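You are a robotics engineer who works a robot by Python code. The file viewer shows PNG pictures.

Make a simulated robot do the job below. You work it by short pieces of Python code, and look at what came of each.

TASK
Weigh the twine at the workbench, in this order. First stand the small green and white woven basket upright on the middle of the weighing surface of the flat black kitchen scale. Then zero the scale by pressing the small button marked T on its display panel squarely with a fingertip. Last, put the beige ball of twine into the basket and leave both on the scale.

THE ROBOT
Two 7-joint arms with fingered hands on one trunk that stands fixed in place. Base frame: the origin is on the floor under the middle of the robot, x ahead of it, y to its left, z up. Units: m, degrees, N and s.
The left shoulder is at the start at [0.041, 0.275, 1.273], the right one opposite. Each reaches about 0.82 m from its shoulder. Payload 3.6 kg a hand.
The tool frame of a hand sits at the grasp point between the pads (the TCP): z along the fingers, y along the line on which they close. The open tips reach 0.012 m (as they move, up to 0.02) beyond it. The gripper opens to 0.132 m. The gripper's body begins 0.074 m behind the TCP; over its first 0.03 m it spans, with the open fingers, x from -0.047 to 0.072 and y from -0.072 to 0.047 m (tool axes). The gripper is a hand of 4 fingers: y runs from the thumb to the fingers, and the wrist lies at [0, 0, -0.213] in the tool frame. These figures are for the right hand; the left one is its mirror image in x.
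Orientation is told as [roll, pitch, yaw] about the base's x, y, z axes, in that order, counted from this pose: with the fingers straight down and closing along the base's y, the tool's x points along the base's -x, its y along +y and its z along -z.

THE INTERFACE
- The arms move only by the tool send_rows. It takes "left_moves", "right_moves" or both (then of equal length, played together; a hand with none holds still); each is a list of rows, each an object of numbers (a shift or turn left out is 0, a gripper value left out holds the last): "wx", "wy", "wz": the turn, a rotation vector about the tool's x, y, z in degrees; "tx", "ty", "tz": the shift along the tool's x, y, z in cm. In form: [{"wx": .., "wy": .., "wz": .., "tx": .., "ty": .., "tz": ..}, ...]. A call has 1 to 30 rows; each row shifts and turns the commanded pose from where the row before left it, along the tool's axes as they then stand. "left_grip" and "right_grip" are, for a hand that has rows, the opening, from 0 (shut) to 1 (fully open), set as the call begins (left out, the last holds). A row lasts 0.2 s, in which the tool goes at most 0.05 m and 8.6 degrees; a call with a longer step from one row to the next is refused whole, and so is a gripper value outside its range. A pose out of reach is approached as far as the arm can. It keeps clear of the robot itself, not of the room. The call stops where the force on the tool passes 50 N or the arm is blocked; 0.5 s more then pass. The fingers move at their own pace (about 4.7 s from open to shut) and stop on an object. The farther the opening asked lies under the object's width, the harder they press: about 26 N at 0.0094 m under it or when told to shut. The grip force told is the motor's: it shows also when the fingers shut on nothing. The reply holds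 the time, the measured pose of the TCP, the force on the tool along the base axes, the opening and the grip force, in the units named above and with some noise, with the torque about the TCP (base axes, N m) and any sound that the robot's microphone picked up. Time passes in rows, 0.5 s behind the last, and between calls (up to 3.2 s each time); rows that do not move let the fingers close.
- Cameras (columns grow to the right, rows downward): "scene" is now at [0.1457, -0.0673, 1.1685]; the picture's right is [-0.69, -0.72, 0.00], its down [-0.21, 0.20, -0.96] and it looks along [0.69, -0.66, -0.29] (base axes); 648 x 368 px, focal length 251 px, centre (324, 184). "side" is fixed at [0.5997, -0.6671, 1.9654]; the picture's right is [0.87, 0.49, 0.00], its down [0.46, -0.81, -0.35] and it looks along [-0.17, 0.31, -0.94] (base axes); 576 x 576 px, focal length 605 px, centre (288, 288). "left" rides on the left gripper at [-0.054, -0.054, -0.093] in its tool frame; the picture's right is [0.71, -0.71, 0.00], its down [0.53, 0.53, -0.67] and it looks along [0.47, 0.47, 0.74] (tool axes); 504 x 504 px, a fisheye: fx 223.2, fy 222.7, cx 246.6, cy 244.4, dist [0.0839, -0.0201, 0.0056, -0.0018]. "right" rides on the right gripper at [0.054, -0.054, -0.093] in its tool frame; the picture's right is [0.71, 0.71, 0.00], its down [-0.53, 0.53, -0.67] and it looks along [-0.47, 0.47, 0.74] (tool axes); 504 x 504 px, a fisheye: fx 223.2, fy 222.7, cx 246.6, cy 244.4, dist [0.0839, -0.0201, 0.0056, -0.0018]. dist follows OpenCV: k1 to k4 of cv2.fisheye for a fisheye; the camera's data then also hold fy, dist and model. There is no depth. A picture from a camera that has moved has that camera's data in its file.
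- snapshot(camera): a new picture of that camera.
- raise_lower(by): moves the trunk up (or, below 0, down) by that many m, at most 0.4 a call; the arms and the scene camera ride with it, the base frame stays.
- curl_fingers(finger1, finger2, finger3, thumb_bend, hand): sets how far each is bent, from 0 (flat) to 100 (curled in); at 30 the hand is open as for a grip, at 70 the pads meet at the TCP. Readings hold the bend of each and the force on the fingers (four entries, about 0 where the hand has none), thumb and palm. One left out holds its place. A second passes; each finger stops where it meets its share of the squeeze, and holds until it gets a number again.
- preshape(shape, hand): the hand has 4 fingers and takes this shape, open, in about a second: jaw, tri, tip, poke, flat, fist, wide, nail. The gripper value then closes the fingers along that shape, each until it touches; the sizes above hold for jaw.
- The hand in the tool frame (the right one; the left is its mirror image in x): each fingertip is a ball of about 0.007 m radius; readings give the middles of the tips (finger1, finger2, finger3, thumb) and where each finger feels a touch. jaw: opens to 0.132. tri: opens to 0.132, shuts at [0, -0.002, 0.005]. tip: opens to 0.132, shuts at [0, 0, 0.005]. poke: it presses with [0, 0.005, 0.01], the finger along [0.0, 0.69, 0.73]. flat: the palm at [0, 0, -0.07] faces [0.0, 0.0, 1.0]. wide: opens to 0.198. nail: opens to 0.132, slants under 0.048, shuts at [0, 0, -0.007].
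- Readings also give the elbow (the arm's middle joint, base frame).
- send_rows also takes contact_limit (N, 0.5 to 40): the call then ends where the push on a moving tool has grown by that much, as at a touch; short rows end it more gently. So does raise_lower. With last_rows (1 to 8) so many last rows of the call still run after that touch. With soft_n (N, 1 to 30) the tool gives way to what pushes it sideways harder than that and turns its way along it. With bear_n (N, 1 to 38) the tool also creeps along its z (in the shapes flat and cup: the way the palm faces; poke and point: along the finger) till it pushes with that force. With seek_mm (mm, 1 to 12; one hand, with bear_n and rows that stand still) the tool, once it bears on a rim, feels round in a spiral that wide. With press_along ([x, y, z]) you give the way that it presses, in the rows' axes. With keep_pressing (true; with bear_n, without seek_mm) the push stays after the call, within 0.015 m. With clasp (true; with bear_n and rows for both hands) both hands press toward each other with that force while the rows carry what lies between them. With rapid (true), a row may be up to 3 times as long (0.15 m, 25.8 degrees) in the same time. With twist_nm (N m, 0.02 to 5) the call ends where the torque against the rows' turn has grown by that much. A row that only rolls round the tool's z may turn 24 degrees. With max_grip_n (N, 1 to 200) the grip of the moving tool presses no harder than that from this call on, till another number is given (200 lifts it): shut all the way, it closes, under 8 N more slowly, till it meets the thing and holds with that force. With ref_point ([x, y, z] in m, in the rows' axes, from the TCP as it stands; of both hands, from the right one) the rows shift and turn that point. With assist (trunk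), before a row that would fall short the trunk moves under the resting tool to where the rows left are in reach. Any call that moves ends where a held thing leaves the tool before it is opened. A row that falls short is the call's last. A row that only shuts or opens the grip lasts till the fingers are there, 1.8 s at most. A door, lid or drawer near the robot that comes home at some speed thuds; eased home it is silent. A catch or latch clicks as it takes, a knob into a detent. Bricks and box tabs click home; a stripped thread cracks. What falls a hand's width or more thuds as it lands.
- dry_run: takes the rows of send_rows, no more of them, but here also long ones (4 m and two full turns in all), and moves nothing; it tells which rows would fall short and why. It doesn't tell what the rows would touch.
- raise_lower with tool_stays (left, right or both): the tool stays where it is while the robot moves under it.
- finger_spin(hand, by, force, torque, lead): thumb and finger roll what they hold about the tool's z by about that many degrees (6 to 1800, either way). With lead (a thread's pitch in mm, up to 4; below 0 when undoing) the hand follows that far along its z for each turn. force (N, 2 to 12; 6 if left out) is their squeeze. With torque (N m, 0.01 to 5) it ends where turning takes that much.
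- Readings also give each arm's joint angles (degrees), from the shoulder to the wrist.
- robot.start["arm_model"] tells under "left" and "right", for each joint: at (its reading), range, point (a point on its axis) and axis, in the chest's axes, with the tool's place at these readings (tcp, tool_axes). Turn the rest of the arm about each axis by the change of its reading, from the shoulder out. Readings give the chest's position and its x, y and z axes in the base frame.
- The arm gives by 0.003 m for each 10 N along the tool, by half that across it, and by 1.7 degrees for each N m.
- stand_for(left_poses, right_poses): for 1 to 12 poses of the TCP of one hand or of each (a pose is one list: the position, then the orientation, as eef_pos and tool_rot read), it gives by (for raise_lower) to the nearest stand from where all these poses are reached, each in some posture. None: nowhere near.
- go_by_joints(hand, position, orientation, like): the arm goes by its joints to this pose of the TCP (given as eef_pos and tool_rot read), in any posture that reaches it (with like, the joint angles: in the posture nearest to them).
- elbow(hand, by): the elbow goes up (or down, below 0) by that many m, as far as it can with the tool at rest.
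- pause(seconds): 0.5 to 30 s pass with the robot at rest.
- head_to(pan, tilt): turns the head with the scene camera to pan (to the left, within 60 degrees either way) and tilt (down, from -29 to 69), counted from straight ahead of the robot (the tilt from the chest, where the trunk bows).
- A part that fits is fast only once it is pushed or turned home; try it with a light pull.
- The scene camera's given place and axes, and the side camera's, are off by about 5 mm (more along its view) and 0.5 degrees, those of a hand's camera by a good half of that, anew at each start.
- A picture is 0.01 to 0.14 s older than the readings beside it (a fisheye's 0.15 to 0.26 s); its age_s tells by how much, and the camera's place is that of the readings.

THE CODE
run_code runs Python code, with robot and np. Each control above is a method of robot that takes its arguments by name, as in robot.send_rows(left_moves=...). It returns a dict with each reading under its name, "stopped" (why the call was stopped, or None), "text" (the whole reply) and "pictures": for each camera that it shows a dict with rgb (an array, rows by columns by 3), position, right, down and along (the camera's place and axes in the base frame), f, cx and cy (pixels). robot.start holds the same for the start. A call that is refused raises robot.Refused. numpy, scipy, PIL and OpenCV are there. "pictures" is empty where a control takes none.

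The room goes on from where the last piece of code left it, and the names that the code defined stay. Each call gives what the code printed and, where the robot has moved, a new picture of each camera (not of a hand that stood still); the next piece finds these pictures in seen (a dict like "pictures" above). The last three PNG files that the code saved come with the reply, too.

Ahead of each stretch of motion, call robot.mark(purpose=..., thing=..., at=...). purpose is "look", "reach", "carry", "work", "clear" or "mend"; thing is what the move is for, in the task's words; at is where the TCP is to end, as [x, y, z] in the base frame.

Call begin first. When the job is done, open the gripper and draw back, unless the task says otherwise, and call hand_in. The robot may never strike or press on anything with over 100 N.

Request:
begin()

```text
The code runs in /workdir/runs/start0.
time: 0.0
left_eef_pos: [0.3527, -0.0299, 1.1925]
left_tool_rot: [0.0, 0.0, 0.0]
left_ft_force: [0.0, 0.3, -0.4]
left_moment: [0.01, 0.06, 0.01]
left_gripper_width: 0.132
left_grip_force: 0.2
left_shape: jaw
left_bend: [30.0, 30.0, 30.0, 30.0]
left_finger forces: [0.0, 0.0, 0.0, 0.1, 0.1, 0.0]
left_fingertips: [[-0.0729, -0.0008, 0.0047], [0.0003, 0.0729, 0.0051], [0.0728, -0.0002, 0.0053], [0.0002, -0.0732, 0.0045]]
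left_joint angles: [104.4, 23.6, -64.7, 93.1, -74.1, 98.0, 3.4]
left_elbow: [0.3426, 0.2557, 1.3607]
right_eef_pos: [0.3033, -0.4273, 1.2308]
right_tool_rot: [0.0, 0.1, 0.0]
right_ft_force: [-0.7, -0.4, 0.3]
right_moment: [-0.01, 0.02, -0.03]
right_gripper_width: 0.1321
right_grip_force: 0.1
right_shape: jaw
right_bend: [30.0, 30.0, 30.0, 30.0]
right_finger forces: [0.0, 0.0, 0.1, 0.1, 0.1, 0.1]
right_fingertips: [[0.0719, 0.0003, 0.0051], [0.0004, 0.072, 0.0045], [-0.072, 0.0, 0.0047], [-0.0001, -0.0728, 0.0052]]
right_joint angles: [13.0, 130.7, -0.9, 115.9, -48.0, 84.0, 112.7]
right_elbow: [0.027, -0.5152, 1.4546]
trunk travel left (down, up): [-0.524, 0.151]
chest position: [0.0027, 0.0001, 1.2488]
chest axes: [[1.0, -0.0004, -0.0073], [0.0004, 1.0, 0.0001], [0.0073, -0.0001, 1.0]]
head pan, tilt: [-44.0, 16.9]
at 0 s; pictures: scene, right, left, side
```

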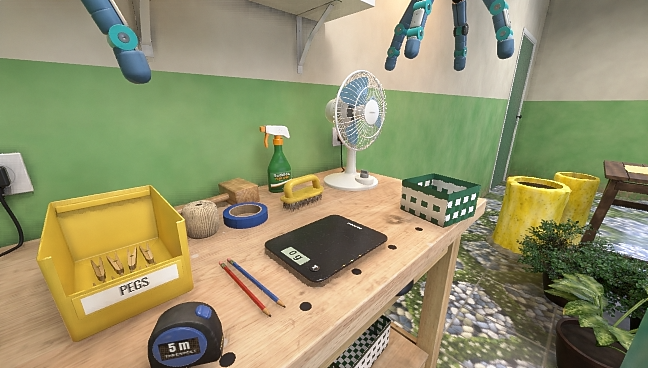

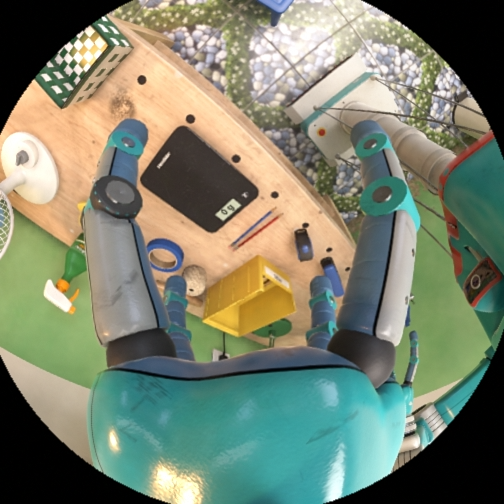

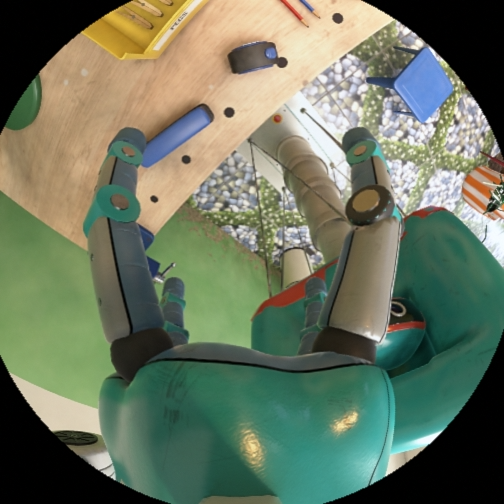

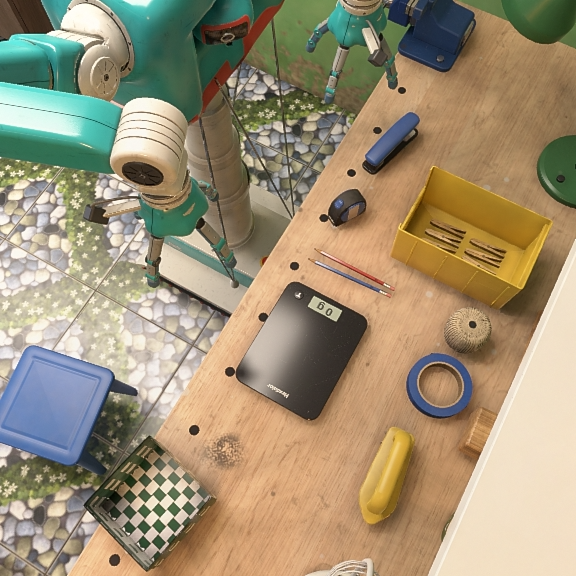

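```python
import numpy as np, cv2
from PIL import Image
S=robot.start
print(S.keys())
P=S['pictures']
for k,v in P.items():
    print(k,{a:(b if a!='rgb' else b.shape) for a,b in v.items()})
print(S['arm_model'])
def crop(pic,box,s,name):
    im=Image.fromarray(pic['rgb']).crop(box)
    im=im.resize((im.width*s,im.height*s),Image.BICUBIC); im.save(name)
crop(P['side'],(220,260,400,440),5,'a.png')
crop(P['scene'],(250,160,500,310),4,'b.png')
crop(P['side'],(70,420,230,576),6,'c.png')
```

```text
dict_keys(['stopped', 'text', 'time', 'left_eef_pos', 'left_tool_rot', 'left_ft_force', 'left_moment', 'left_gripper_width', 'left_grip_force', 'left_shape', 'left_bend', 'left_finger forces', 'left_fingertips', 'left_joint angles', 'left_elbow', 'right_eef_pos', 'right_tool_rot', 'right_ft_force', 'right_moment', 'right_gripper_width', 'right_grip_force', 'right_shape', 'right_bend', 'right_finger forces', 'right_fingertips', 'right_joint angles', 'right_elbow', 'trunk travel left (down, up)', 'chest position', 'chest axes', 'head pan, tilt', 'pictures', 'arm_model'])
scene {'position': array([ 0.1457, -0.0673,  1.1685]), 'right': array([-6.946e-01, -7.194e-01,  4.000e-04]), 'down': array([-0.2094,  0.2016, -0.9568]), 'along': array([ 0.6882, -0.6647, -0.2907]), 'f': 251.0, 'cx': 324.0, 'cy': 184.0, 'age_s': 0.039, 'rgb': (368, 648, 3)}
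right {'position': array([ 0.2479, -0.4817,  1.3242]), 'right': array([-0.7069,  0.7073,  0.0009]), 'down': array([0.5271, 0.526 , 0.6673]), 'along': array([ 0.4715,  0.4723, -0.7448]), 'f': 223.2, 'cx': 246.6, 'cy': 244.4, 'fy': 222.7, 'dist': array([ 0.0839, -0.0201,  0.0056, -0.0018]), 'model': 'fisheye', 'age_s': 0.234, 'rgb': (504, 504, 3)}
left {'position': array([ 0.4067, -0.0815,  1.2835]), 'right': array([-7.069e-01, -7.073e-01,  5.000e-04]), 'down': array([-0.526 ,  0.5262,  0.6681]), 'along': array([-0.4727,  0.4719, -0.7442]), 'f': 223.2, 'cx': 246.6, 'cy': 244.4, 'fy': 222.7, 'dist': array([ 0.0839, -0.0201,  0.0056, -0.0018]), 'model': 'fisheye', 'age_s': 0.186, 'rgb': (504, 504, 3)}
side {'position': array([ 0.5997, -0.6671,  1.9654]), 'right': array([0.8697, 0.4936, 0.    ]), 'down': array([ 0.4619, -0.8138, -0.3526]), 'along': array([-0.174 ,  0.3066, -0.9358]), 'f': 604.7, 'cx': 288.0, 'cy': 288.0, 'age_s': 0.045, 'rgb': (576, 576, 3)}
{'left': {'at': [104.43, 23.61, -64.74, 93.12, -74.12, 97.97, 3.45], 'range': [[-66.0, 170.0], [-23.0, 147.0], [-147.0, 147.0], [2.0, 144.0], [-164.0, 164.0], [-115.0, 115.0], [-172.0, 172.0]], 'point': [[0.0192, 0.2146, 0.0015], [0.0386, 0.2753, 0.0255], [0.1287, 0.2784, 0.0508], [0.3386, 0.257, 0.1143], [0.361, 0.1653, 0.1351], [0.3491, -0.0283, 0.1622], [0.3495, -0.0283, 0.1072]], 'axis': [[0.0002, -0.9554, -0.2955], [-0.2498, -0.2861, 0.925], [-0.9622, -0.0337, -0.2703], [0.2722, -0.1498, -0.9505], [0.0608, 0.9885, -0.1384], [0.9982, -0.0603, 0.0075], [-0.0075, 0.0001, 1.0]], 'slides': [False, False, False, False, False, False, False], 'tcp': [0.3507, -0.0283, -0.0506], 'tool_axes': [[-1.0, 0.0002, -0.0075], [0.0002, 1.0, -0.0001], [0.0075, -0.0001, -1.0]]}, 'right': {'at': [12.99, 130.74, -0.87, 115.91, -48.04, 84.03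, 112.69], 'range': [[-66.0, 170.0], [-23.0, 147.0], [-147.0, 147.0], [2.0, 144.0], [-164.0, 164.0], [-115.0, 115.0], [-172.0, 172.0]], 'point': [[0.0192, -0.2145, 0.0015], [0.0237, -0.2824, 0.002], [0.0152, -0.3536, 0.0622], [0.024, -0.5181, 0.2085], [0.1187, -0.502, 0.219], [0.2986, -0.4269, 0.2], [0.299, -0.4269, 0.145]], 'axis': [[-0.0002, -0.9553, 0.2956], [-0.9743, -0.0664, -0.2154], [-0.0903, -0.7607, 0.6428], [-0.1918, 0.6466, 0.7383], [0.9185, 0.3834, -0.0971], [-0.3854, 0.9227, -0.0027], [0.0075, 0.0002, -1.0]], 'slides': [False, False, False, False, False, False, False], 'tcp': [0.3002, -0.4268, -0.0129], 'tool_axes': [[-1.0, 0.0003, -0.0075], [0.0003, 1.0, 0.0002], [0.0075, 0.0002, -1.0]]}}
at 0 s; pictures: a.png, b.png, c.png
```

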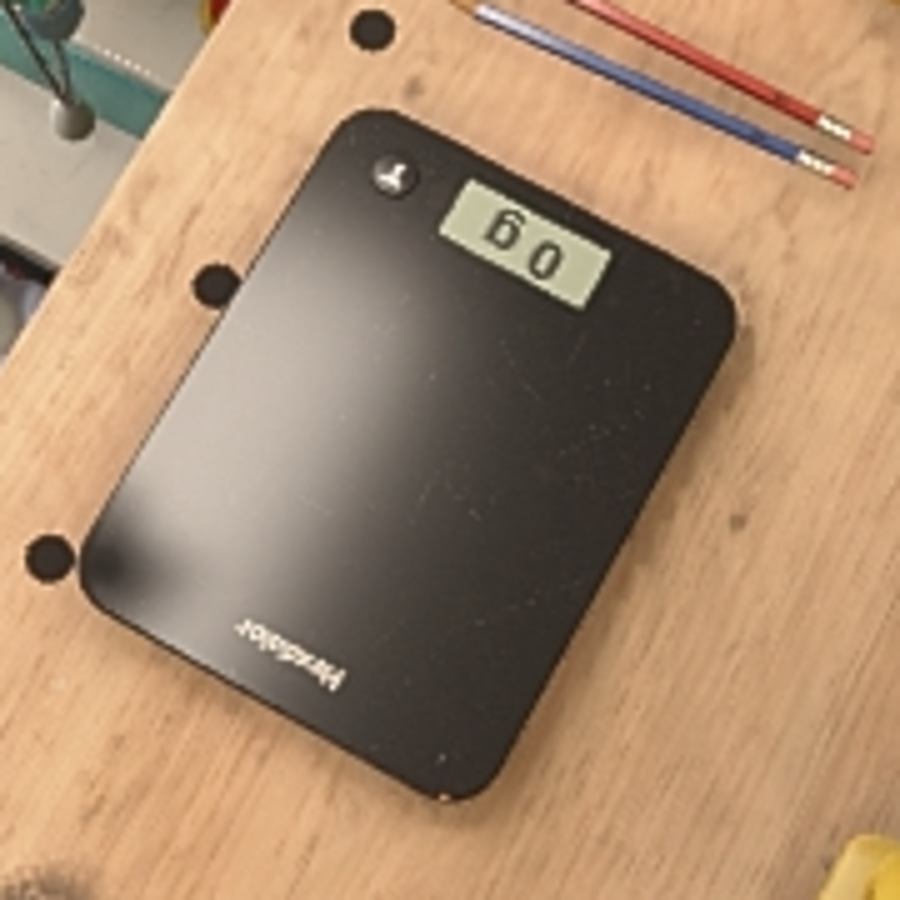

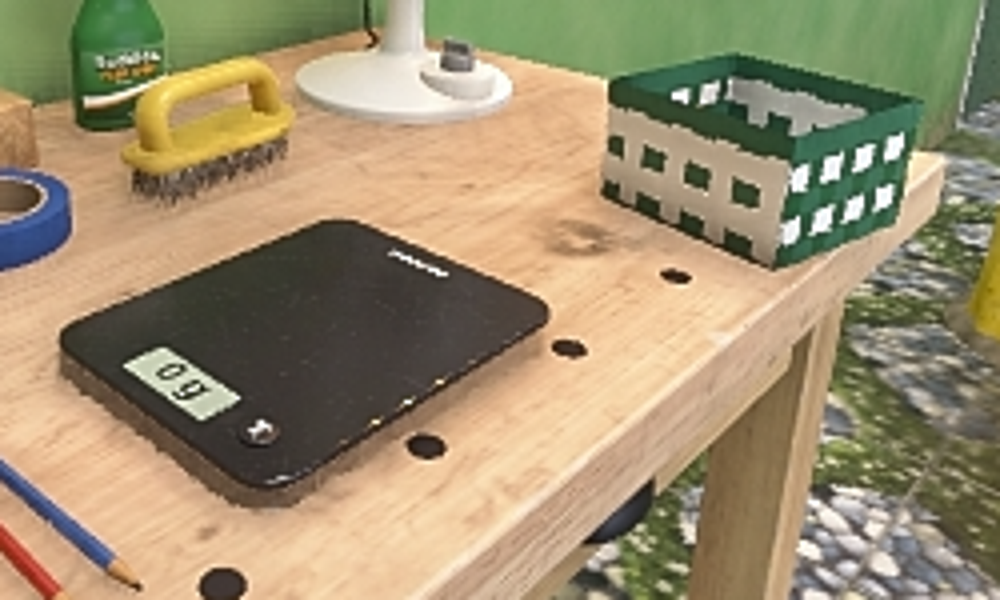

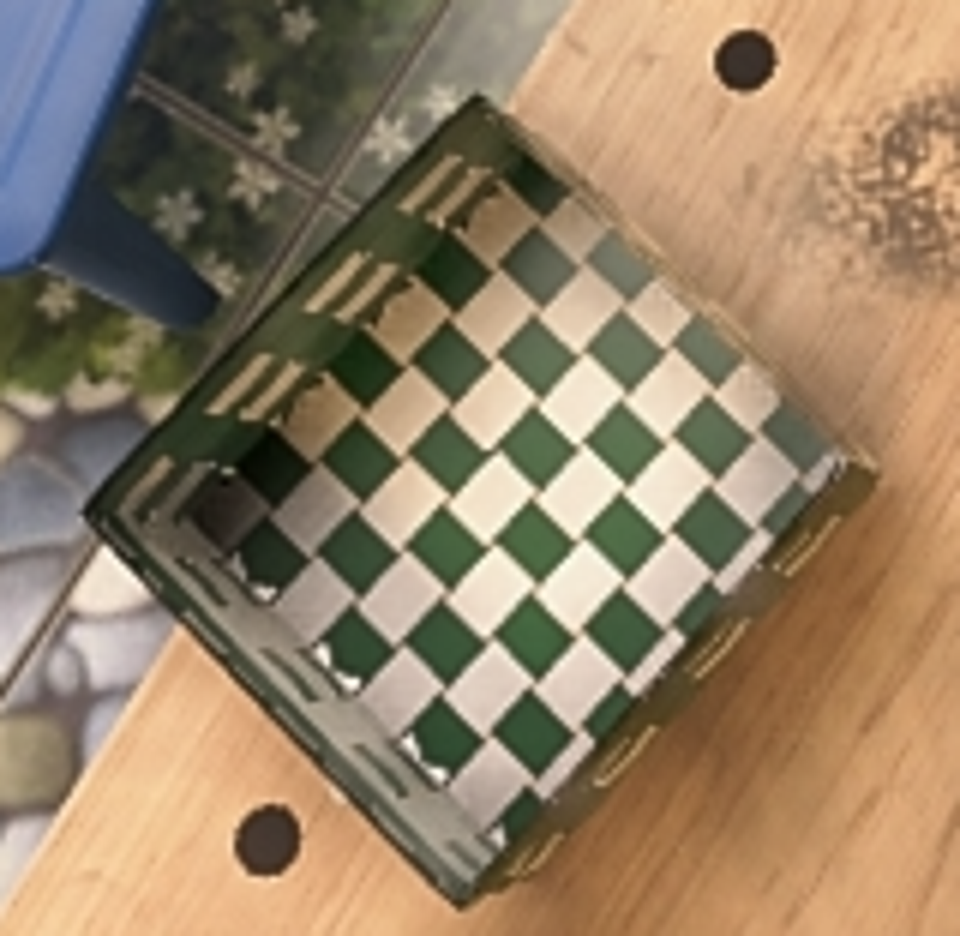

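```python
def ray(pic,u,v):
    if pic.get('model')=='fisheye':
        K=np.array([[pic['f'],0,pic['cx']],[0,pic['fy'],pic['cy']],[0,0,1.]])
        xd=(u-pic['cx'])/pic['f']; yd=(v-pic['cy'])/pic['fy']
        rd=np.hypot(xd,yd); k=pic['dist']; th=rd
        for _ in range(30):
            g=th*(1+k[0]*th**2+k[1]*th**4+k[2]*th**6+k[3]*th**8)-rd
            dg=1+3*k[0]*th**2+5*k[1]*th**4+7*k[2]*th**6+9*k[3]*th**8
            th-=g/dg
        d=np.array([np.sin(th)*xd/rd,np.sin(th)*yd/rd,np.cos(th)])
    else:
        d=np.array([(u-pic['cx'])/pic['f'],(v-pic['cy'])/pic['f'],1.])
    w=d[0]*pic['right']+d[1]*pic['down']+d[2]*pic['along']
    return np.array(pic['position']),w/np.linalg.norm(w)
def proj(pic,p):
    q=np.array(p)-pic['position']; x,y,z=q@pic['right'],q@pic['down'],q@pic['along']
    if pic.get('model')=='fisheye':
        r=np.hypot(x,y); th=np.arctan2(r,z); k=pic['dist']
        rd=th*(1+k[0]*th**2+k[1]*th**4+k[2]*th**6+k[3]*th**8)
        return np.array([pic['cx']+pic['f']*rd*x/r,pic['cy']+pic['fy']*rd*y/r])
    return np.array([pic['cx']+pic['f']*x/z,pic['cy']+pic['f']*y/z])
def tri(*rs):
    A=np.zeros((3,3));b=np.zeros(3)
    for o,d in rs:
        M=np.eye(3)-np.outer(d,d);A+=M;b+=M@o
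    p=np.linalg.solve(A,b)
    return p,[float(np.linalg.norm(np.cross(p-o,d))) for o,d in rs]
def onz(pic,u,v,z):
    o,d=ray(pic,u,v); return o+d*(z-o[2])/d[2]
np.set_printoptions(precision=4,suppress=True)
sa=lambda X,Y:(220+X/5,260+Y/5)
sb=lambda X,Y:(250+X/4,160+Y/4)
sc=lambda X,Y:(70+X/6,420+Y/6)
pairs={'T':(sa(394,176),sb(259,430)),'hole1':(sa(372,30),sb(223,583)),'hole2':(sa(215,286),sb(426,446)),'hole3':(sa(50,558),sb(569,348)),'hole4':(sc(745,60),sb(675,275)),
'dispA':(sa(471,179),sb(200,421)),'dispB':(sa(611,252),sb(123,364)),'dispC':(sa(585,310),sb(165,347)),'dispD':(sa(440,233),sb(241,398)),'logo':(sa(290,655),sb(418,263)),
'b1':(sc(477,95),sb(793,140)),'b2':(sc(82,513),sb(923,100)),'b3':(sc(460,908),sb(735,54)),'b4':(sc(848,452),sb(610,80))}
for k,(a,b) in pairs.items():
    print(k,*tri(ray(P['side'],*a),ray(P['scene'],*b)))
crop(P['right'],(20,0,300,320),3,'a.png')
crop(P['scene'],(150,160,330,260),6,'b.png')
crop(P['side'],(390,270,530,450),6,'c.png')
```

```text
T [ 0.4276 -0.3195  0.9006] [0.0017166636173860837, 0.001716663617386137]
hole1 [ 0.3874 -0.2646  0.8806] [0.0016422651958926601, 0.0016422651958926736]
hole2 [ 0.387  -0.3852  0.8805] [0.0012380748540383462, 0.001238074854038399]
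hole3 [ 0.387  -0.5053  0.8815] [0.00039204185115738674, 0.00039204185115729827]
hole4 [ 0.3867 -0.6257  0.8825] [9.717579551808327e-05, 9.717579551822358e-05]
dispA [ 0.4527 -0.3061  0.8991] [0.0012832131041046711, 0.0012832131041046737]
dispB [ 0.5121 -0.3063  0.9014] [0.00148920762303516, 0.001489207623035232]
dispC [ 0.5135 -0.3313  0.8999] [0.00044106739312414035, 0.00044106739312428466]
dispD [ 0.4531 -0.3307  0.8994] [0.001321473409210954, 0.0013214734092109883]
logo [ 0.4833 -0.4956  0.9009] [0.0011425507488059409, 0.001142550748805885]
b1 [ 0.3461 -0.6724  0.9697] [1.2680043322701231e-05, 1.2680043322615173e-05]
b2 [ 0.3162 -0.8105  0.9716] [0.0012583180060370344, 0.0012583180060371187]
b3 [ 0.4538 -0.8389  0.9725] [0.0008848687065223448, 0.0008848687065224346]
b4 [ 0.4816 -0.6999  0.9735] [0.00010675457973720056, 0.00010675457973715942]
at 0 s; pictures: a.png, b.png, c.png
```

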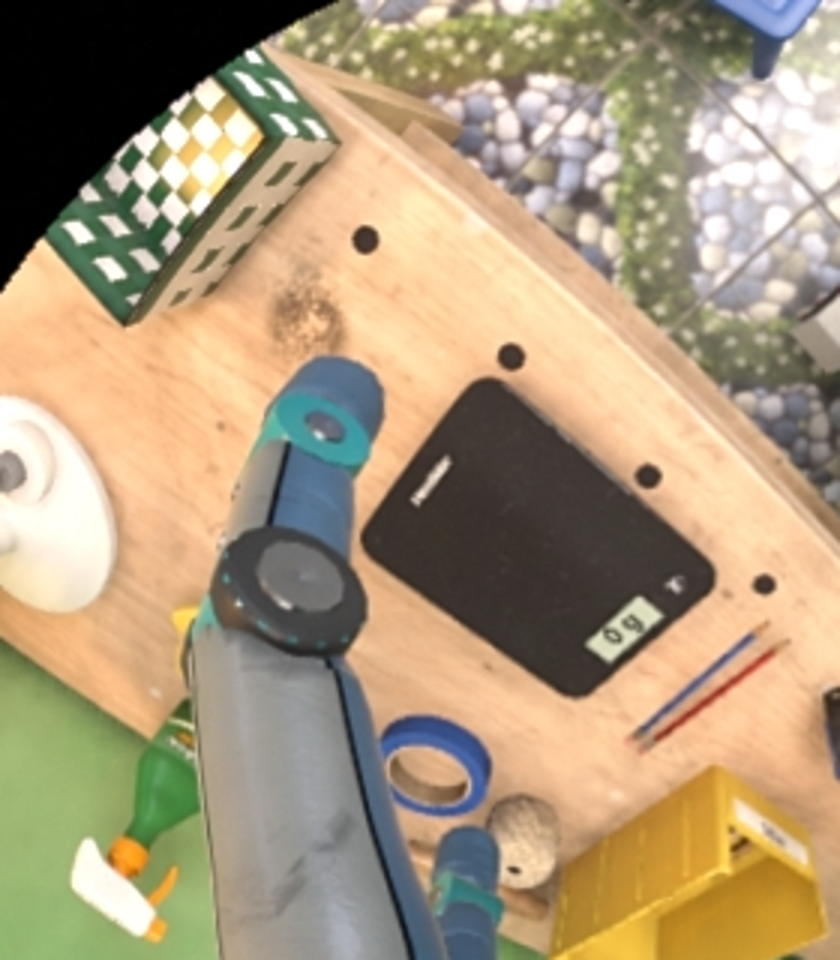

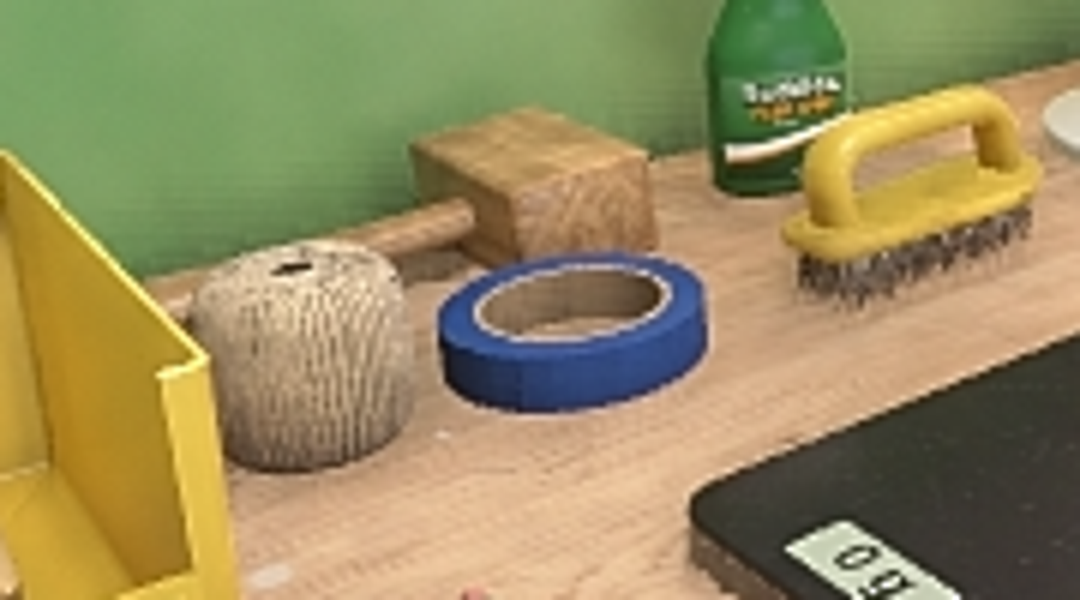

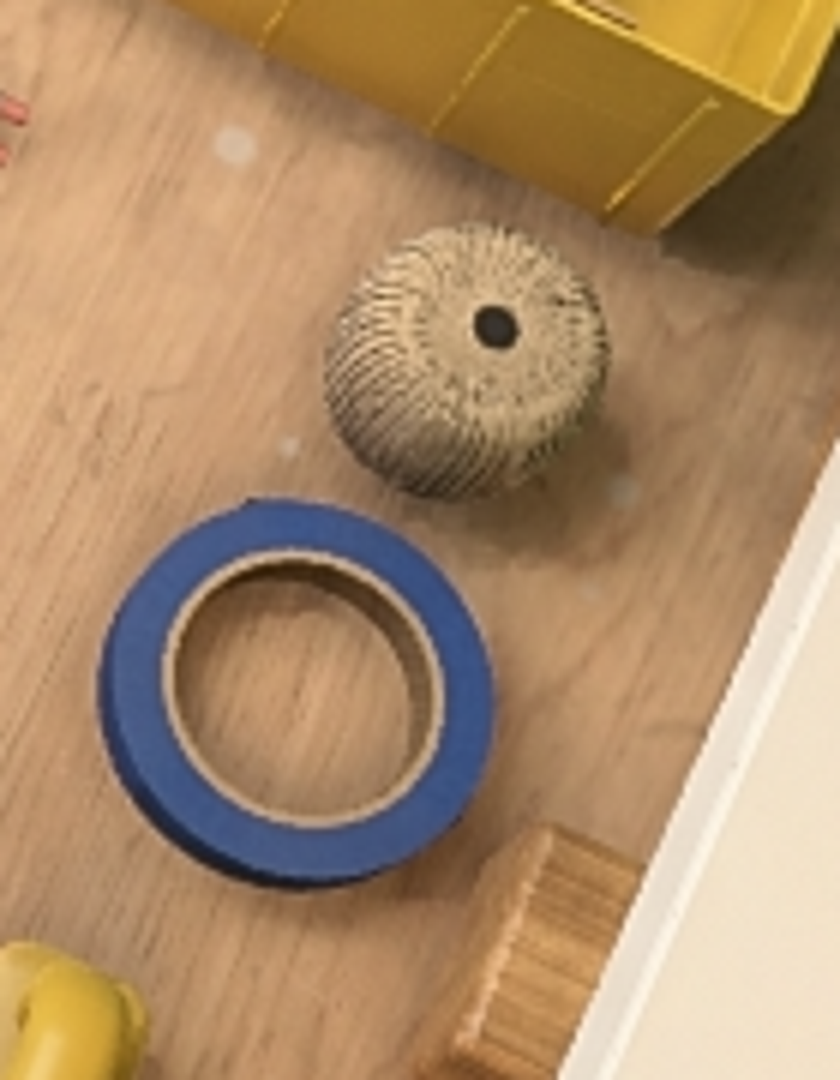

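```python
ra=lambda X,Y:(20+X/3,Y/3)
tb=lambda X,Y:(150+X/6,160+Y/6)
tc=lambda X,Y:(390+X/6,270+Y/6)
for k,r in {'T':ra(677,585),'hole1':ra(765,584),'hole2':ra(648,476),'hole3':ra(511,356),'hole4':ra(366,239),'logo':ra(431,481),'b4':ra(127,324)}.items():
    a,b=pairs[k]
    print(k,*tri(ray(P['side'],*a),ray(P['scene'],*b),ray(P['right'],*r)), '| r+scene',tri(ray(P['scene'],*b),ray(P['right'],*r))[0],'| r+side',tri(ray(P['side'],*a),ray(P['right'],*r))[0])
print('twine top',*tri(ray(P['side'],*tc(495,327)),ray(P['scene'],*tb(293,267)),ray(P['right'],*ra(514,870))))
print('tape top',*tri(ray(P['side'],*tc(304,688)),ray(P['scene'],*tb(573,300))))
for n,p in {'twL':tc(325,370),'twR':tc(610,355),'twT':tc(480,221),'twB':tc(450,500)}.items(): print(n,onz(P['side'],*p,0.918))
# ortho top view
def ortho(pic,z,x0,x1,y0,y1,res=0.0005,name='a.png',grid=0.05):
    xs=np.arange(x0,x1,res); ys=np.arange(y1,y0,-res)
    X,Y=np.meshgrid(xs,ys); Q=np.stack([X,Y,np.full_like(X,z)],-1)-pic['position']
    x,y,zz=Q@pic['right'],Q@pic['down'],Q@pic['along']
    if pic.get('model')=='fisheye':
        r=np.hypot(x,y); th=np.arctan2(r,zz); k=pic['dist']
        rd=th*(1+k[0]*th**2+k[1]*th**4+k[2]*th**6+k[3]*th**8)
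        u=pic['cx']+pic['f']*rd*x/r; v=pic['cy']+pic['fy']*rd*y/r
    else: u=pic['cx']+pic['f']*x/zz; v=pic['cy']+pic['f']*y/zz
    im=cv2.remap(pic['rgb'],(u-.5).astype('f4'),(v-.5).astype('f4'),cv2.INTER_CUBIC).copy()
    for g in np.arange(np.ceil(x0/grid)*grid,x1,grid):
        c=int(round((g-x0)/res)); cv2.line(im,(c,0),(c,im.shape[0]),(0,255,255),1); cv2.putText(im,'%.2f'%g,(c+2,12),0,0.4,(255,0,0),1)
    for g in np.arange(np.ceil(y0/grid)*grid,y1,grid):
        c=int(round((y1-g)/res)); cv2.line(im,(0,c),(im.shape[1],c),(0,255,255),1); cv2.putText(im,'%.2f'%g,(2,c-2),0,0.4,(255,0,0),1)
    Image.fromarray(im).save(name)
ortho(P['side'],0.9,0.35,0.62,-0.56,-0.25,0.0004,'a.png')
ortho(P['side'],0.881,0.25,0.95,-1.0,0.0,0.001,'b.png',0.1)
crop(P['scene'],(0,0,648,368),2,'c.png')
```

```text
T [ 0.4234 -0.317   0.9   ] [0.004350420494365198, 0.004429881234210869, 0.006656789367294565] | r+scene [ 0.4191 -0.3145  0.9047] | r+side [ 0.4232 -0.3121  0.8837]
hole1 [ 0.3833 -0.2628  0.8805] [0.0038790841149702834, 0.0043317866713780415, 0.006472593069649558] | r+scene [ 0.3798 -0.2611  0.8848] | r+side [ 0.382  -0.2565  0.8637]
hole2 [ 0.3835 -0.3834  0.8798] [0.0032065956054532435, 0.004008172719317731, 0.005856817941622991] | r+scene [ 0.3806 -0.3811  0.8836] | r+side [ 0.3825 -0.3797  0.8624]
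hole3 [ 0.3835 -0.504   0.8799] [0.002974081992075964, 0.0038874761464702126, 0.006030593808973603] | r+scene [ 0.3804 -0.5012  0.884 ] | r+side [ 0.3827 -0.5032  0.8624]
hole4 [ 0.3833 -0.6246  0.8805] [0.0029842649260267574, 0.0039371871284472676, 0.00613683595650434] | r+scene [ 0.3798 -0.6202  0.8853] | r+side [ 0.3823 -0.6263  0.8654]
logo [ 0.4802 -0.4938  0.8986] [0.0028029921442147203, 0.004292626236605755, 0.005716356327075921] | r+scene [ 0.4761 -0.4905  0.9028] | r+side [ 0.4809 -0.4931  0.8852]
b4 [ 0.479  -0.6993  0.9703] [0.002258387993706598, 0.004117953206538291, 0.005489551194859776] | r+scene [ 0.4742 -0.6937  0.9745] | r+side [ 0.4792 -0.7014  0.9609]
twine top [ 0.7239 -0.2332  0.9534] [0.0029310441633391224, 0.0050927518151034174, 0.0056663066162938825]
tape top [ 0.7277 -0.3452  0.9106] [0.001979335480064791, 0.0019793354800647753]
twL [ 0.6912 -0.2582  0.918 ]
twR [ 0.7638 -0.2116  0.918 ]
twT [ 0.7127 -0.1916  0.918 ]
twB [ 0.74   -0.2765  0.918 ]
at 0 s; pictures: a.png, b.png, c.png
```

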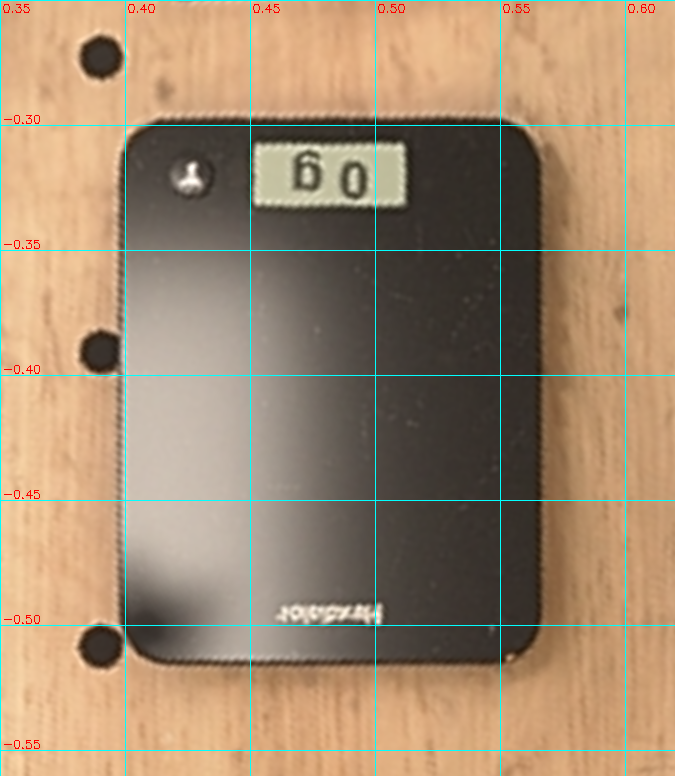

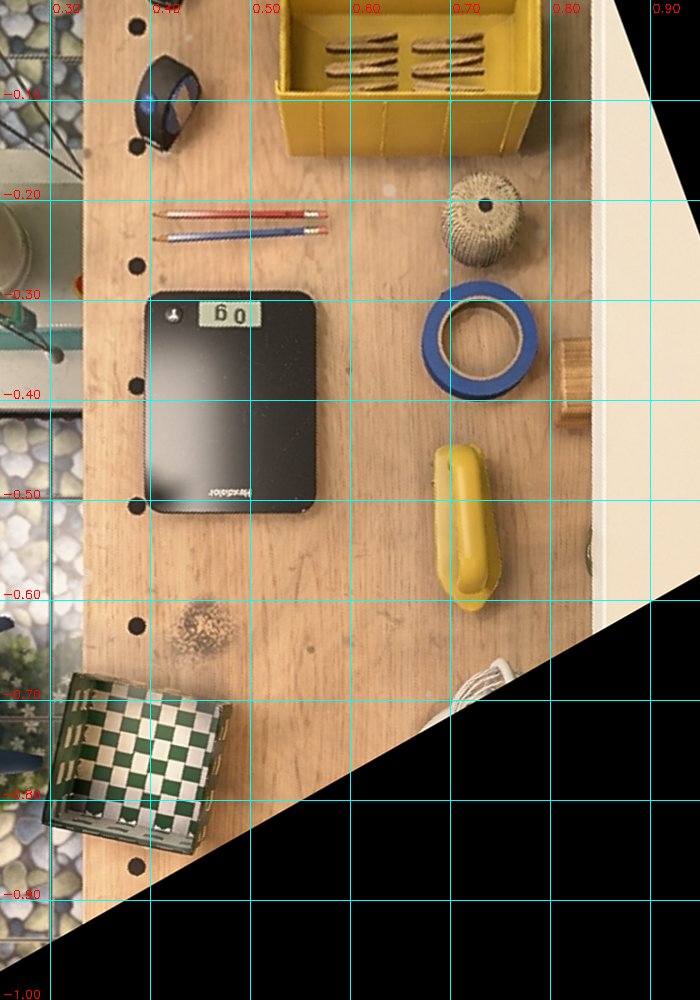

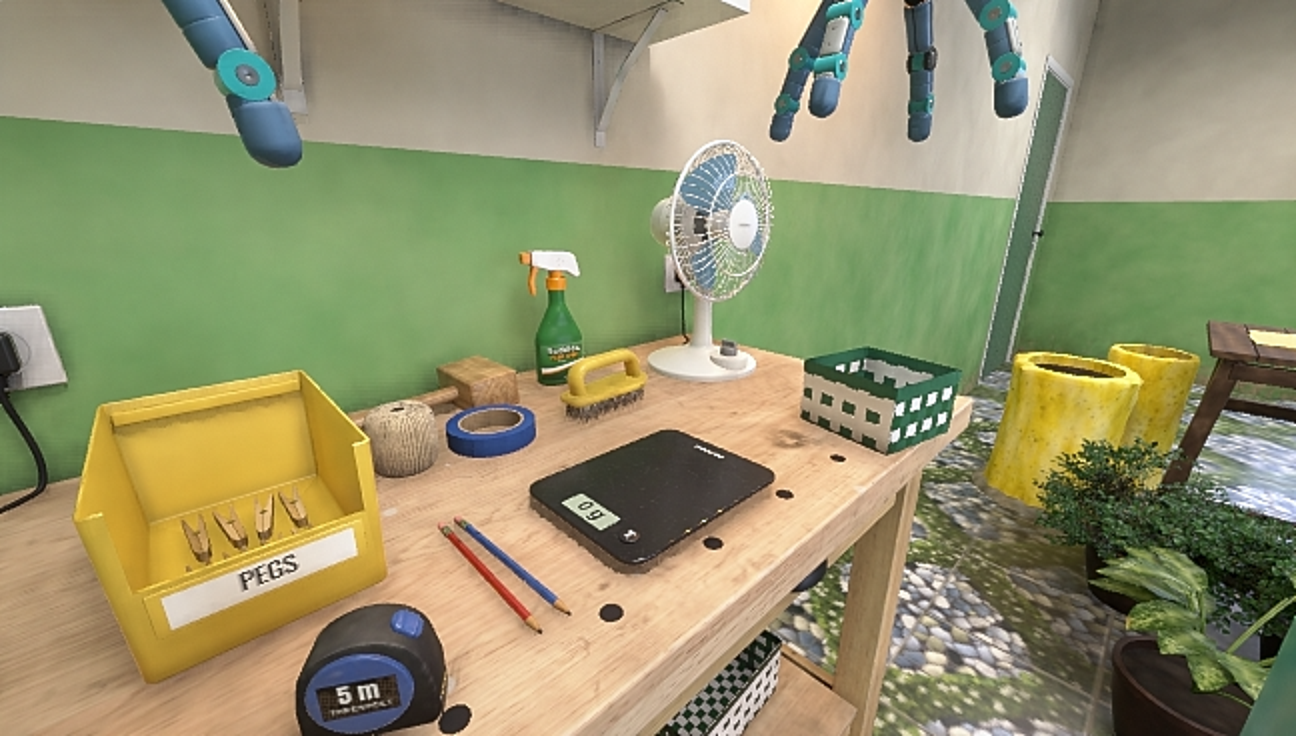

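```python
crop(P['scene'],(370,0,530,90),7,'a.png')
crop(P['side'],(70,160,270,300),6,'b.png')
crop(P['side'],(290,0,420,120),8,'c.png')
from scipy.spatial.transform import Rotation as Rot
R0=np.diag([-1.,1,-1])
def Rof(rpy): return Rot.from_euler('xyz',rpy,degrees=True).as_matrix()@R0
def rpyof(R): return Rot.from_matrix(R@R0.T).as_euler('xyz',degrees=True)
for h in ('right','left'):
    R=Rof(S[h+'_tool_rot']);p=np.array(S[h+'_eef_pos'])
    for t in S[h+'_fingertips']:
        w=p+R@np.array(t)
        a=proj(P['scene'],w);b=proj(P['side'],w)
        print(h,w,'scene',a,(a-[370,0])*7,'side',(b-[70,160])*6 if h=='right' else (b-[290,0])*8,'own',proj(P[h],w))
```

```text
right [ 0.2314 -0.427   1.2258] scene [501.7421  54.3899] [922.1949 380.7293] side [425.6268 310.0284] own [355.5717 145.8289]
right [ 0.3029 -0.3553  1.2263] scene [410.9988  54.1731] [286.9918 379.2117] side [857.209  204.7476] own [315.3018 285.3659]
right [ 0.3753 -0.4273  1.226 ] scene [389.6421  68.1622] [137.4949 477.1351] side [961.6397 596.2601] own [176.4697 285.3247]
right [ 0.3034 -0.5001  1.2256] scene [457.4636  68.3501] [612.2453 478.4504] side [508.1782 713.6215] own [133.4613 144.6835]
left [ 0.4256 -0.0307  1.1878] scene [-16.5644  76.4671] [-2705.9505   535.2696] side [809.8774 658.7787] own [134.9208 137.9203]
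left [0.3524 0.043  1.1874] scene [-557.962   29.183] [-6495.7342   204.2812] side [646.5704 260.032 ] own [177.7607 285.6607]
left [ 0.2799 -0.0301  1.1872] scene [-160.1719   28.6458] [-3711.2033   200.5205] side [163.3032 368.7756] own [320.0978 284.9097]
left [ 0.3525 -0.1031  1.188 ] scene [139.5899  75.7784] [-1612.8709   530.4485] side [309.0986 770.5446] own [366.4061 140.2301]
at 0 s; pictures: a.png, b.png, c.png
```

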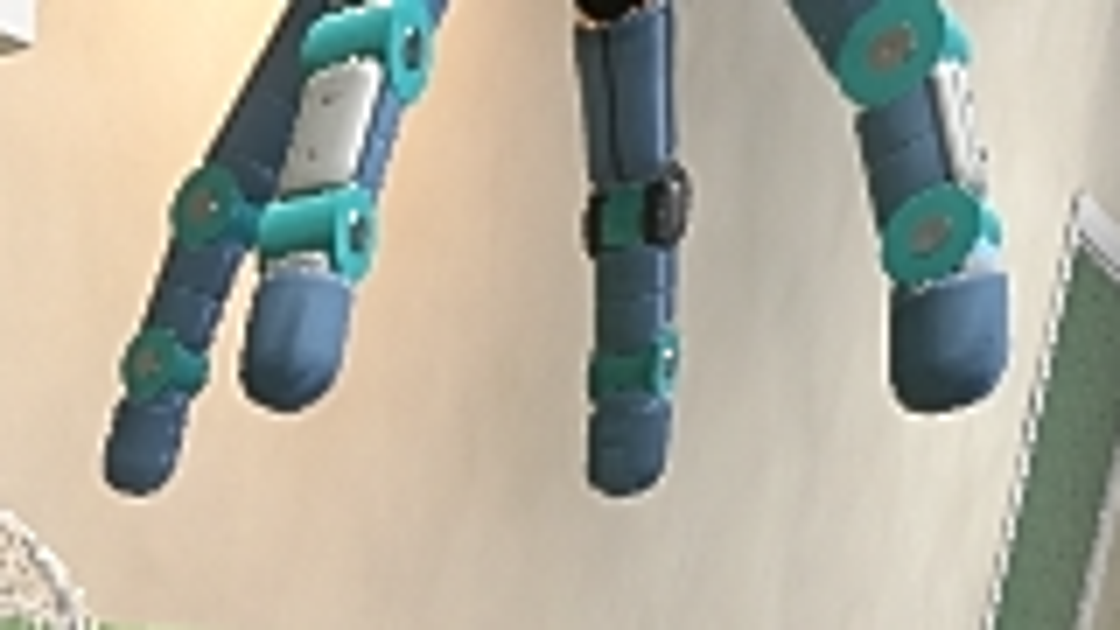

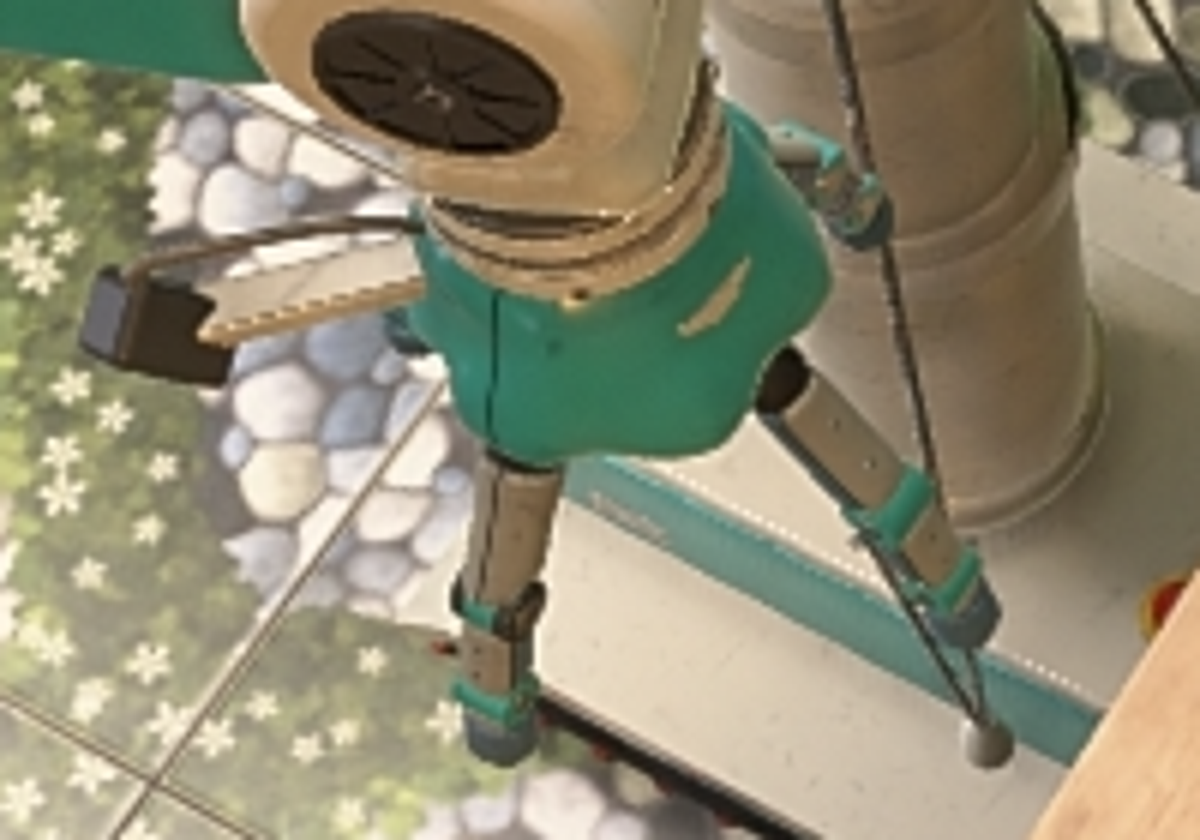

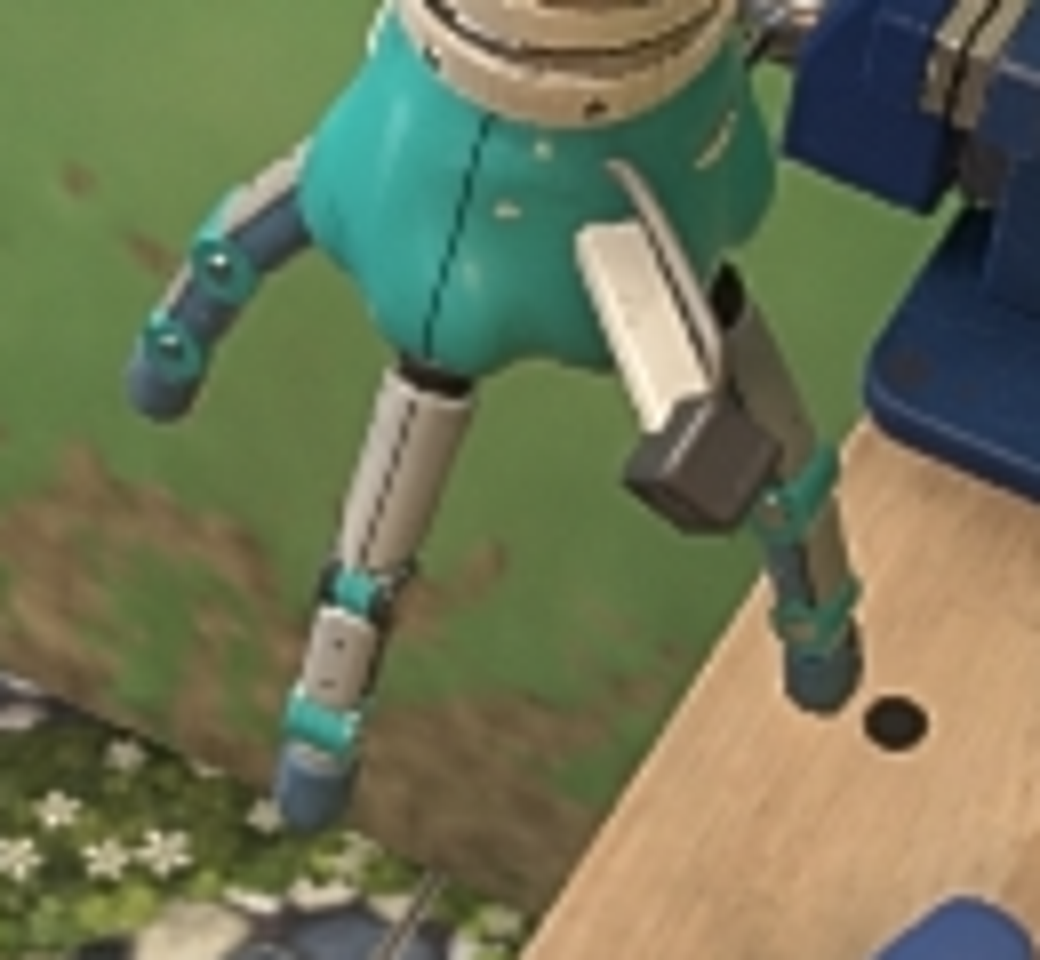

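```python
def sf(poses,hand='right'):
    try:
        r=robot.stand_for(**{hand+'_poses':poses}); return r['text']
    except Exception as e: return 'ERR '+str(e)
print(sf([[0.397,-0.755,0.955,0,0,-12]]))
print(sf([[0.48,-0.42,0.975,0,0,0]]))
for tilt in (0,10,15,20,30,40):
    for yaw in (45,-45):
        R=Rot.from_euler('y',-tilt,degrees=True).as_matrix()@Rof([0,0,yaw])
        print(tilt,yaw,R[:,2],sf([[0.724,-0.234,0.92,*rpyof(R)]]))
```

```text
by: None
by: 0.0
0 45 [ 0.  0. -1.] by: None
0 -45 [ 0.  0. -1.] by: None
10 45 [ 0.1736  0.     -0.9848] by: None
10 -45 [ 0.1736  0.     -0.9848] by: None
15 45 [ 0.2588  0.     -0.9659] by: None
15 -45 [ 0.2588  0.     -0.9659] by: None
20 45 [ 0.342   0.     -0.9397] by: None
20 -45 [ 0.342   0.     -0.9397] by: None
30 45 [ 0.5    0.    -0.866] by: None
30 -45 [ 0.5    0.    -0.866] by: None
40 45 [ 0.6428  0.     -0.766 ] by: -0.2
40 -45 [ 0.6428  0.     -0.766 ] by: -0.2
at 0 s; pictures: scene, side
```

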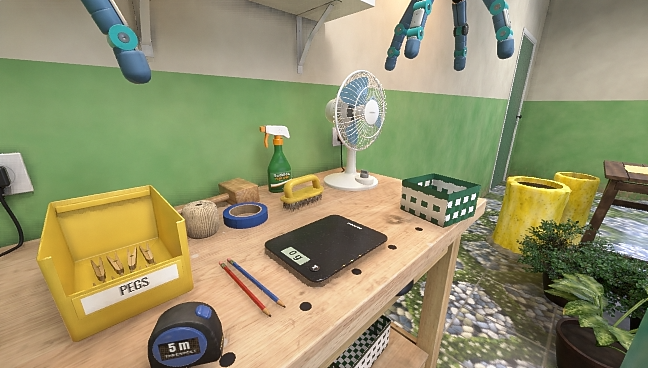

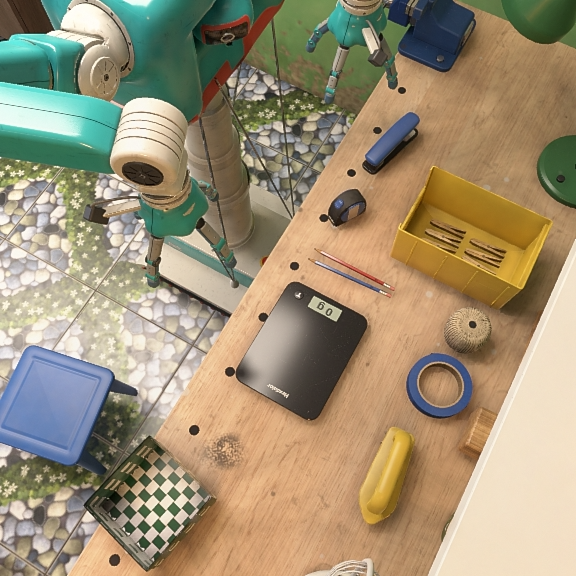

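```python
from scipy.optimize import least_squares
AM=S['arm_model']
def fk(q,hand='right',chest=None,cax=None,allp=False):
    m=AM[hand]; chest=np.array(S['chest position'] if chest is None else chest); C=np.array(S['chest axes'] if cax is None else cax).T
    R=np.eye(3);t=np.zeros(3);pts=[]
    for i in range(7):
        a=np.array(m['axis'][i]);a=a/np.linalg.norm(a);p=np.array(m['point'][i])
        pts.append(chest+C@(R@p+t))
        Ri=Rot.from_rotvec(a*np.radians(q[i]-m['at'][i])).as_matrix()
        t=t+R@(p-Ri@p);R=R@Ri
    p=chest+C@(R@np.array(m['tcp'])+t);Rt=C@R@np.array(m['tool_axes']).T
    return (p,Rt,pts) if allp else (p,Rt)
q0=np.array(S['right_joint angles'])
print(fk(q0,allp=True))
lo,hi=np.array(AM['right']['range']).T
def ik(p,R,qi,chest=None,cax=None,hand='right',w=1e-5):
    def f(q):
        pp,RR=fk(q,hand,chest,cax)
        return np.r_[(pp-p),0.3*Rot.from_matrix(RR@R.T).as_rotvec(),w*(q-qi)]
    s=least_squares(f,np.clip(qi,lo+2.1,hi-2.1),bounds=(lo+2,hi-2))
    return s.x,np.linalg.norm(s.fun[:3]),np.degrees(np.linalg.norm(s.fun[3:6])/0.3)
c0=np.array(S['chest position'])
for dz in (0,-0.1,-0.2):
    print(dz,ik(np.array([0.397,-0.755,0.955]),Rof([0,0,-12]),q0,c0+[0,0,dz]))
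    for tilt in (25,30,35,40):
        R=Rot.from_euler('y',-tilt,degrees=True).as_matrix()@Rof([0,0,45])
        print('  tw',tilt,ik(np.array([0.724,-0.234,0.92]),R,q0,c0+[0,0,dz]))
u=np.array([0.397-0.03,-0.755+0.27,0]);u/=np.linalg.norm(u)
ax=np.cross([0,0,-1],u)
for tilt in (0,2,4,6,8,10,12,15):
    R=Rot.from_rotvec(ax*np.radians(tilt)).as_matrix()@Rof([0,0,-12])
    print(tilt,R[:,2],sf([[0.397,-0.755,0.955,*rpyof(R)]]))
for tilt in (32,34,36,38):
    R=Rot.from_euler('y',-tilt,degrees=True).as_matrix()@Rof([0,0,45])
    print(tilt,sf([[0.724,-0.234,0.92,*rpyof(R)]]))
```

```text
(array([ 0.3027, -0.4267,  1.2335]), array([[-1.0001,  0.0012,  0.0003],
       [ 0.0012,  1.    ,  0.0019],
       [-0.0002,  0.0019, -1.0001]]), [array([ 0.0218, -0.2144,  1.2501]), array([ 0.0263, -0.2823,  1.2506]), array([ 0.0182, -0.3536,  1.3108]), array([ 0.028 , -0.5182,  1.4569]), array([ 0.1228, -0.5022,  1.4667]), array([ 0.3026, -0.4272,  1.4464]), array([ 0.3026, -0.4271,  1.3914])])
0 (array([ 50.3381,  68.4893, -45.8353,  16.6629, -94.3744,  82.0614,
        57.8837]), np.float64(6.751086127743858e-05), np.float64(0.009026223705516645))
  tw 25 (array([-64.    , 145.    ,  45.6384, 103.0987, -94.0123,  21.8444,
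       102.6278]), np.float64(0.2600934240642489), np.float64(13.296261318599637))
  tw 30 (array([ -64.    ,  145.    ,   45.0636,  103.9494, -103.4307,   20.1452,
        111.0212]), np.float64(0.2575632272552741), np.float64(11.700993212511955))
  tw 35 (array([ -64.    ,  145.    ,   44.4567,  104.799 , -114.2458,   18.9807,
        120.804 ]), np.float64(0.25564119129798957), np.float64(10.345405446570025))
  tw 40 (array([ -64.    ,  145.    ,   43.8107,  105.6418, -126.0774,   18.4529,
        131.5898]), np.float64(0.2543367660229623), np.float64(9.336014842320903))
-0.1 (array([ 54.1581,  78.0612, -42.5429,  29.1284, -97.3556,  92.9792,
        64.0874]), np.float64(2.1211759931955346e-05), np.float64(0.002873222480304683))
  tw 25 (array([-64.    , 145.    ,  53.2505,  98.6996, -85.9677,  28.8086,
        94.6791]), np.float64(0.2095125268021811), np.float64(14.07985478983243))
  tw 30 (array([-64.    , 145.    ,  52.6272,  99.7092, -93.2649,  26.4276,
       100.914 ]), np.float64(0.2055813217840443), np.float64(12.509398524765011))
  tw 35 (array([ -64.    ,  145.    ,   51.9466,  100.7283, -101.8558,   24.4199,
        108.437 ]), np.float64(0.20232369312425594), np.float64(11.091848175355386))
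  tw 40 (array([ -64.    ,  145.    ,   51.211 ,  101.7547, -111.7948,   22.9186,
        117.2974]), np.float64(0.19977492587099388), np.float64(9.883183679933826))
-0.2 (array([  78.613 ,   75.8046,  -59.0227,   11.5943, -100.1084,  100.8071,
         54.6867]), np.float64(0.0007060142184506476), np.float64(0.09436922610619161))
  tw 25 (array([-64.    , 145.    ,  62.1699,  93.3797, -80.442 ,  37.6885,
        88.4328]), np.float64(0.1738124528791475), np.float64(14.825323388668581))
  tw 30 (array([-64.    , 145.    ,  61.5514,  94.5017, -85.9335,  34.8109,
        92.8362]), np.float64(0.16819280625103816), np.float64(13.278084917267531))
  tw 35 (array([-64.    , 145.    ,  60.8516,  95.6568, -92.3878,  32.1386,
        98.2092]), np.float64(0.16323113887966043), np.float64(11.83920235774122))
  tw 40 (array([-64.    , 145.    ,  60.0703,  96.8363, -99.9677,  29.7742,
       104.7059]), np.float64(0.15899085052928089), np.float64(10.536517846223452))
0 [ 0.  0. -1.] by: None
2 [ 0.0211 -0.0278 -0.9994] by: None
4 [ 0.0421 -0.0556 -0.9976] by: None
6 [ 0.0631 -0.0834 -0.9945] by: None
8 [ 0.084  -0.111  -0.9903] by: -0.1
10 [ 0.1048 -0.1385 -0.9848] by: -0.1
12 [ 0.1255 -0.1658 -0.9781] by: -0.1
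15 [ 0.1562 -0.2064 -0.9659] by: -0.1
32 by: None
34 by: -0.2
36 by: -0.2
38 by: -0.2
at 0 s; pictures: scene, side
```

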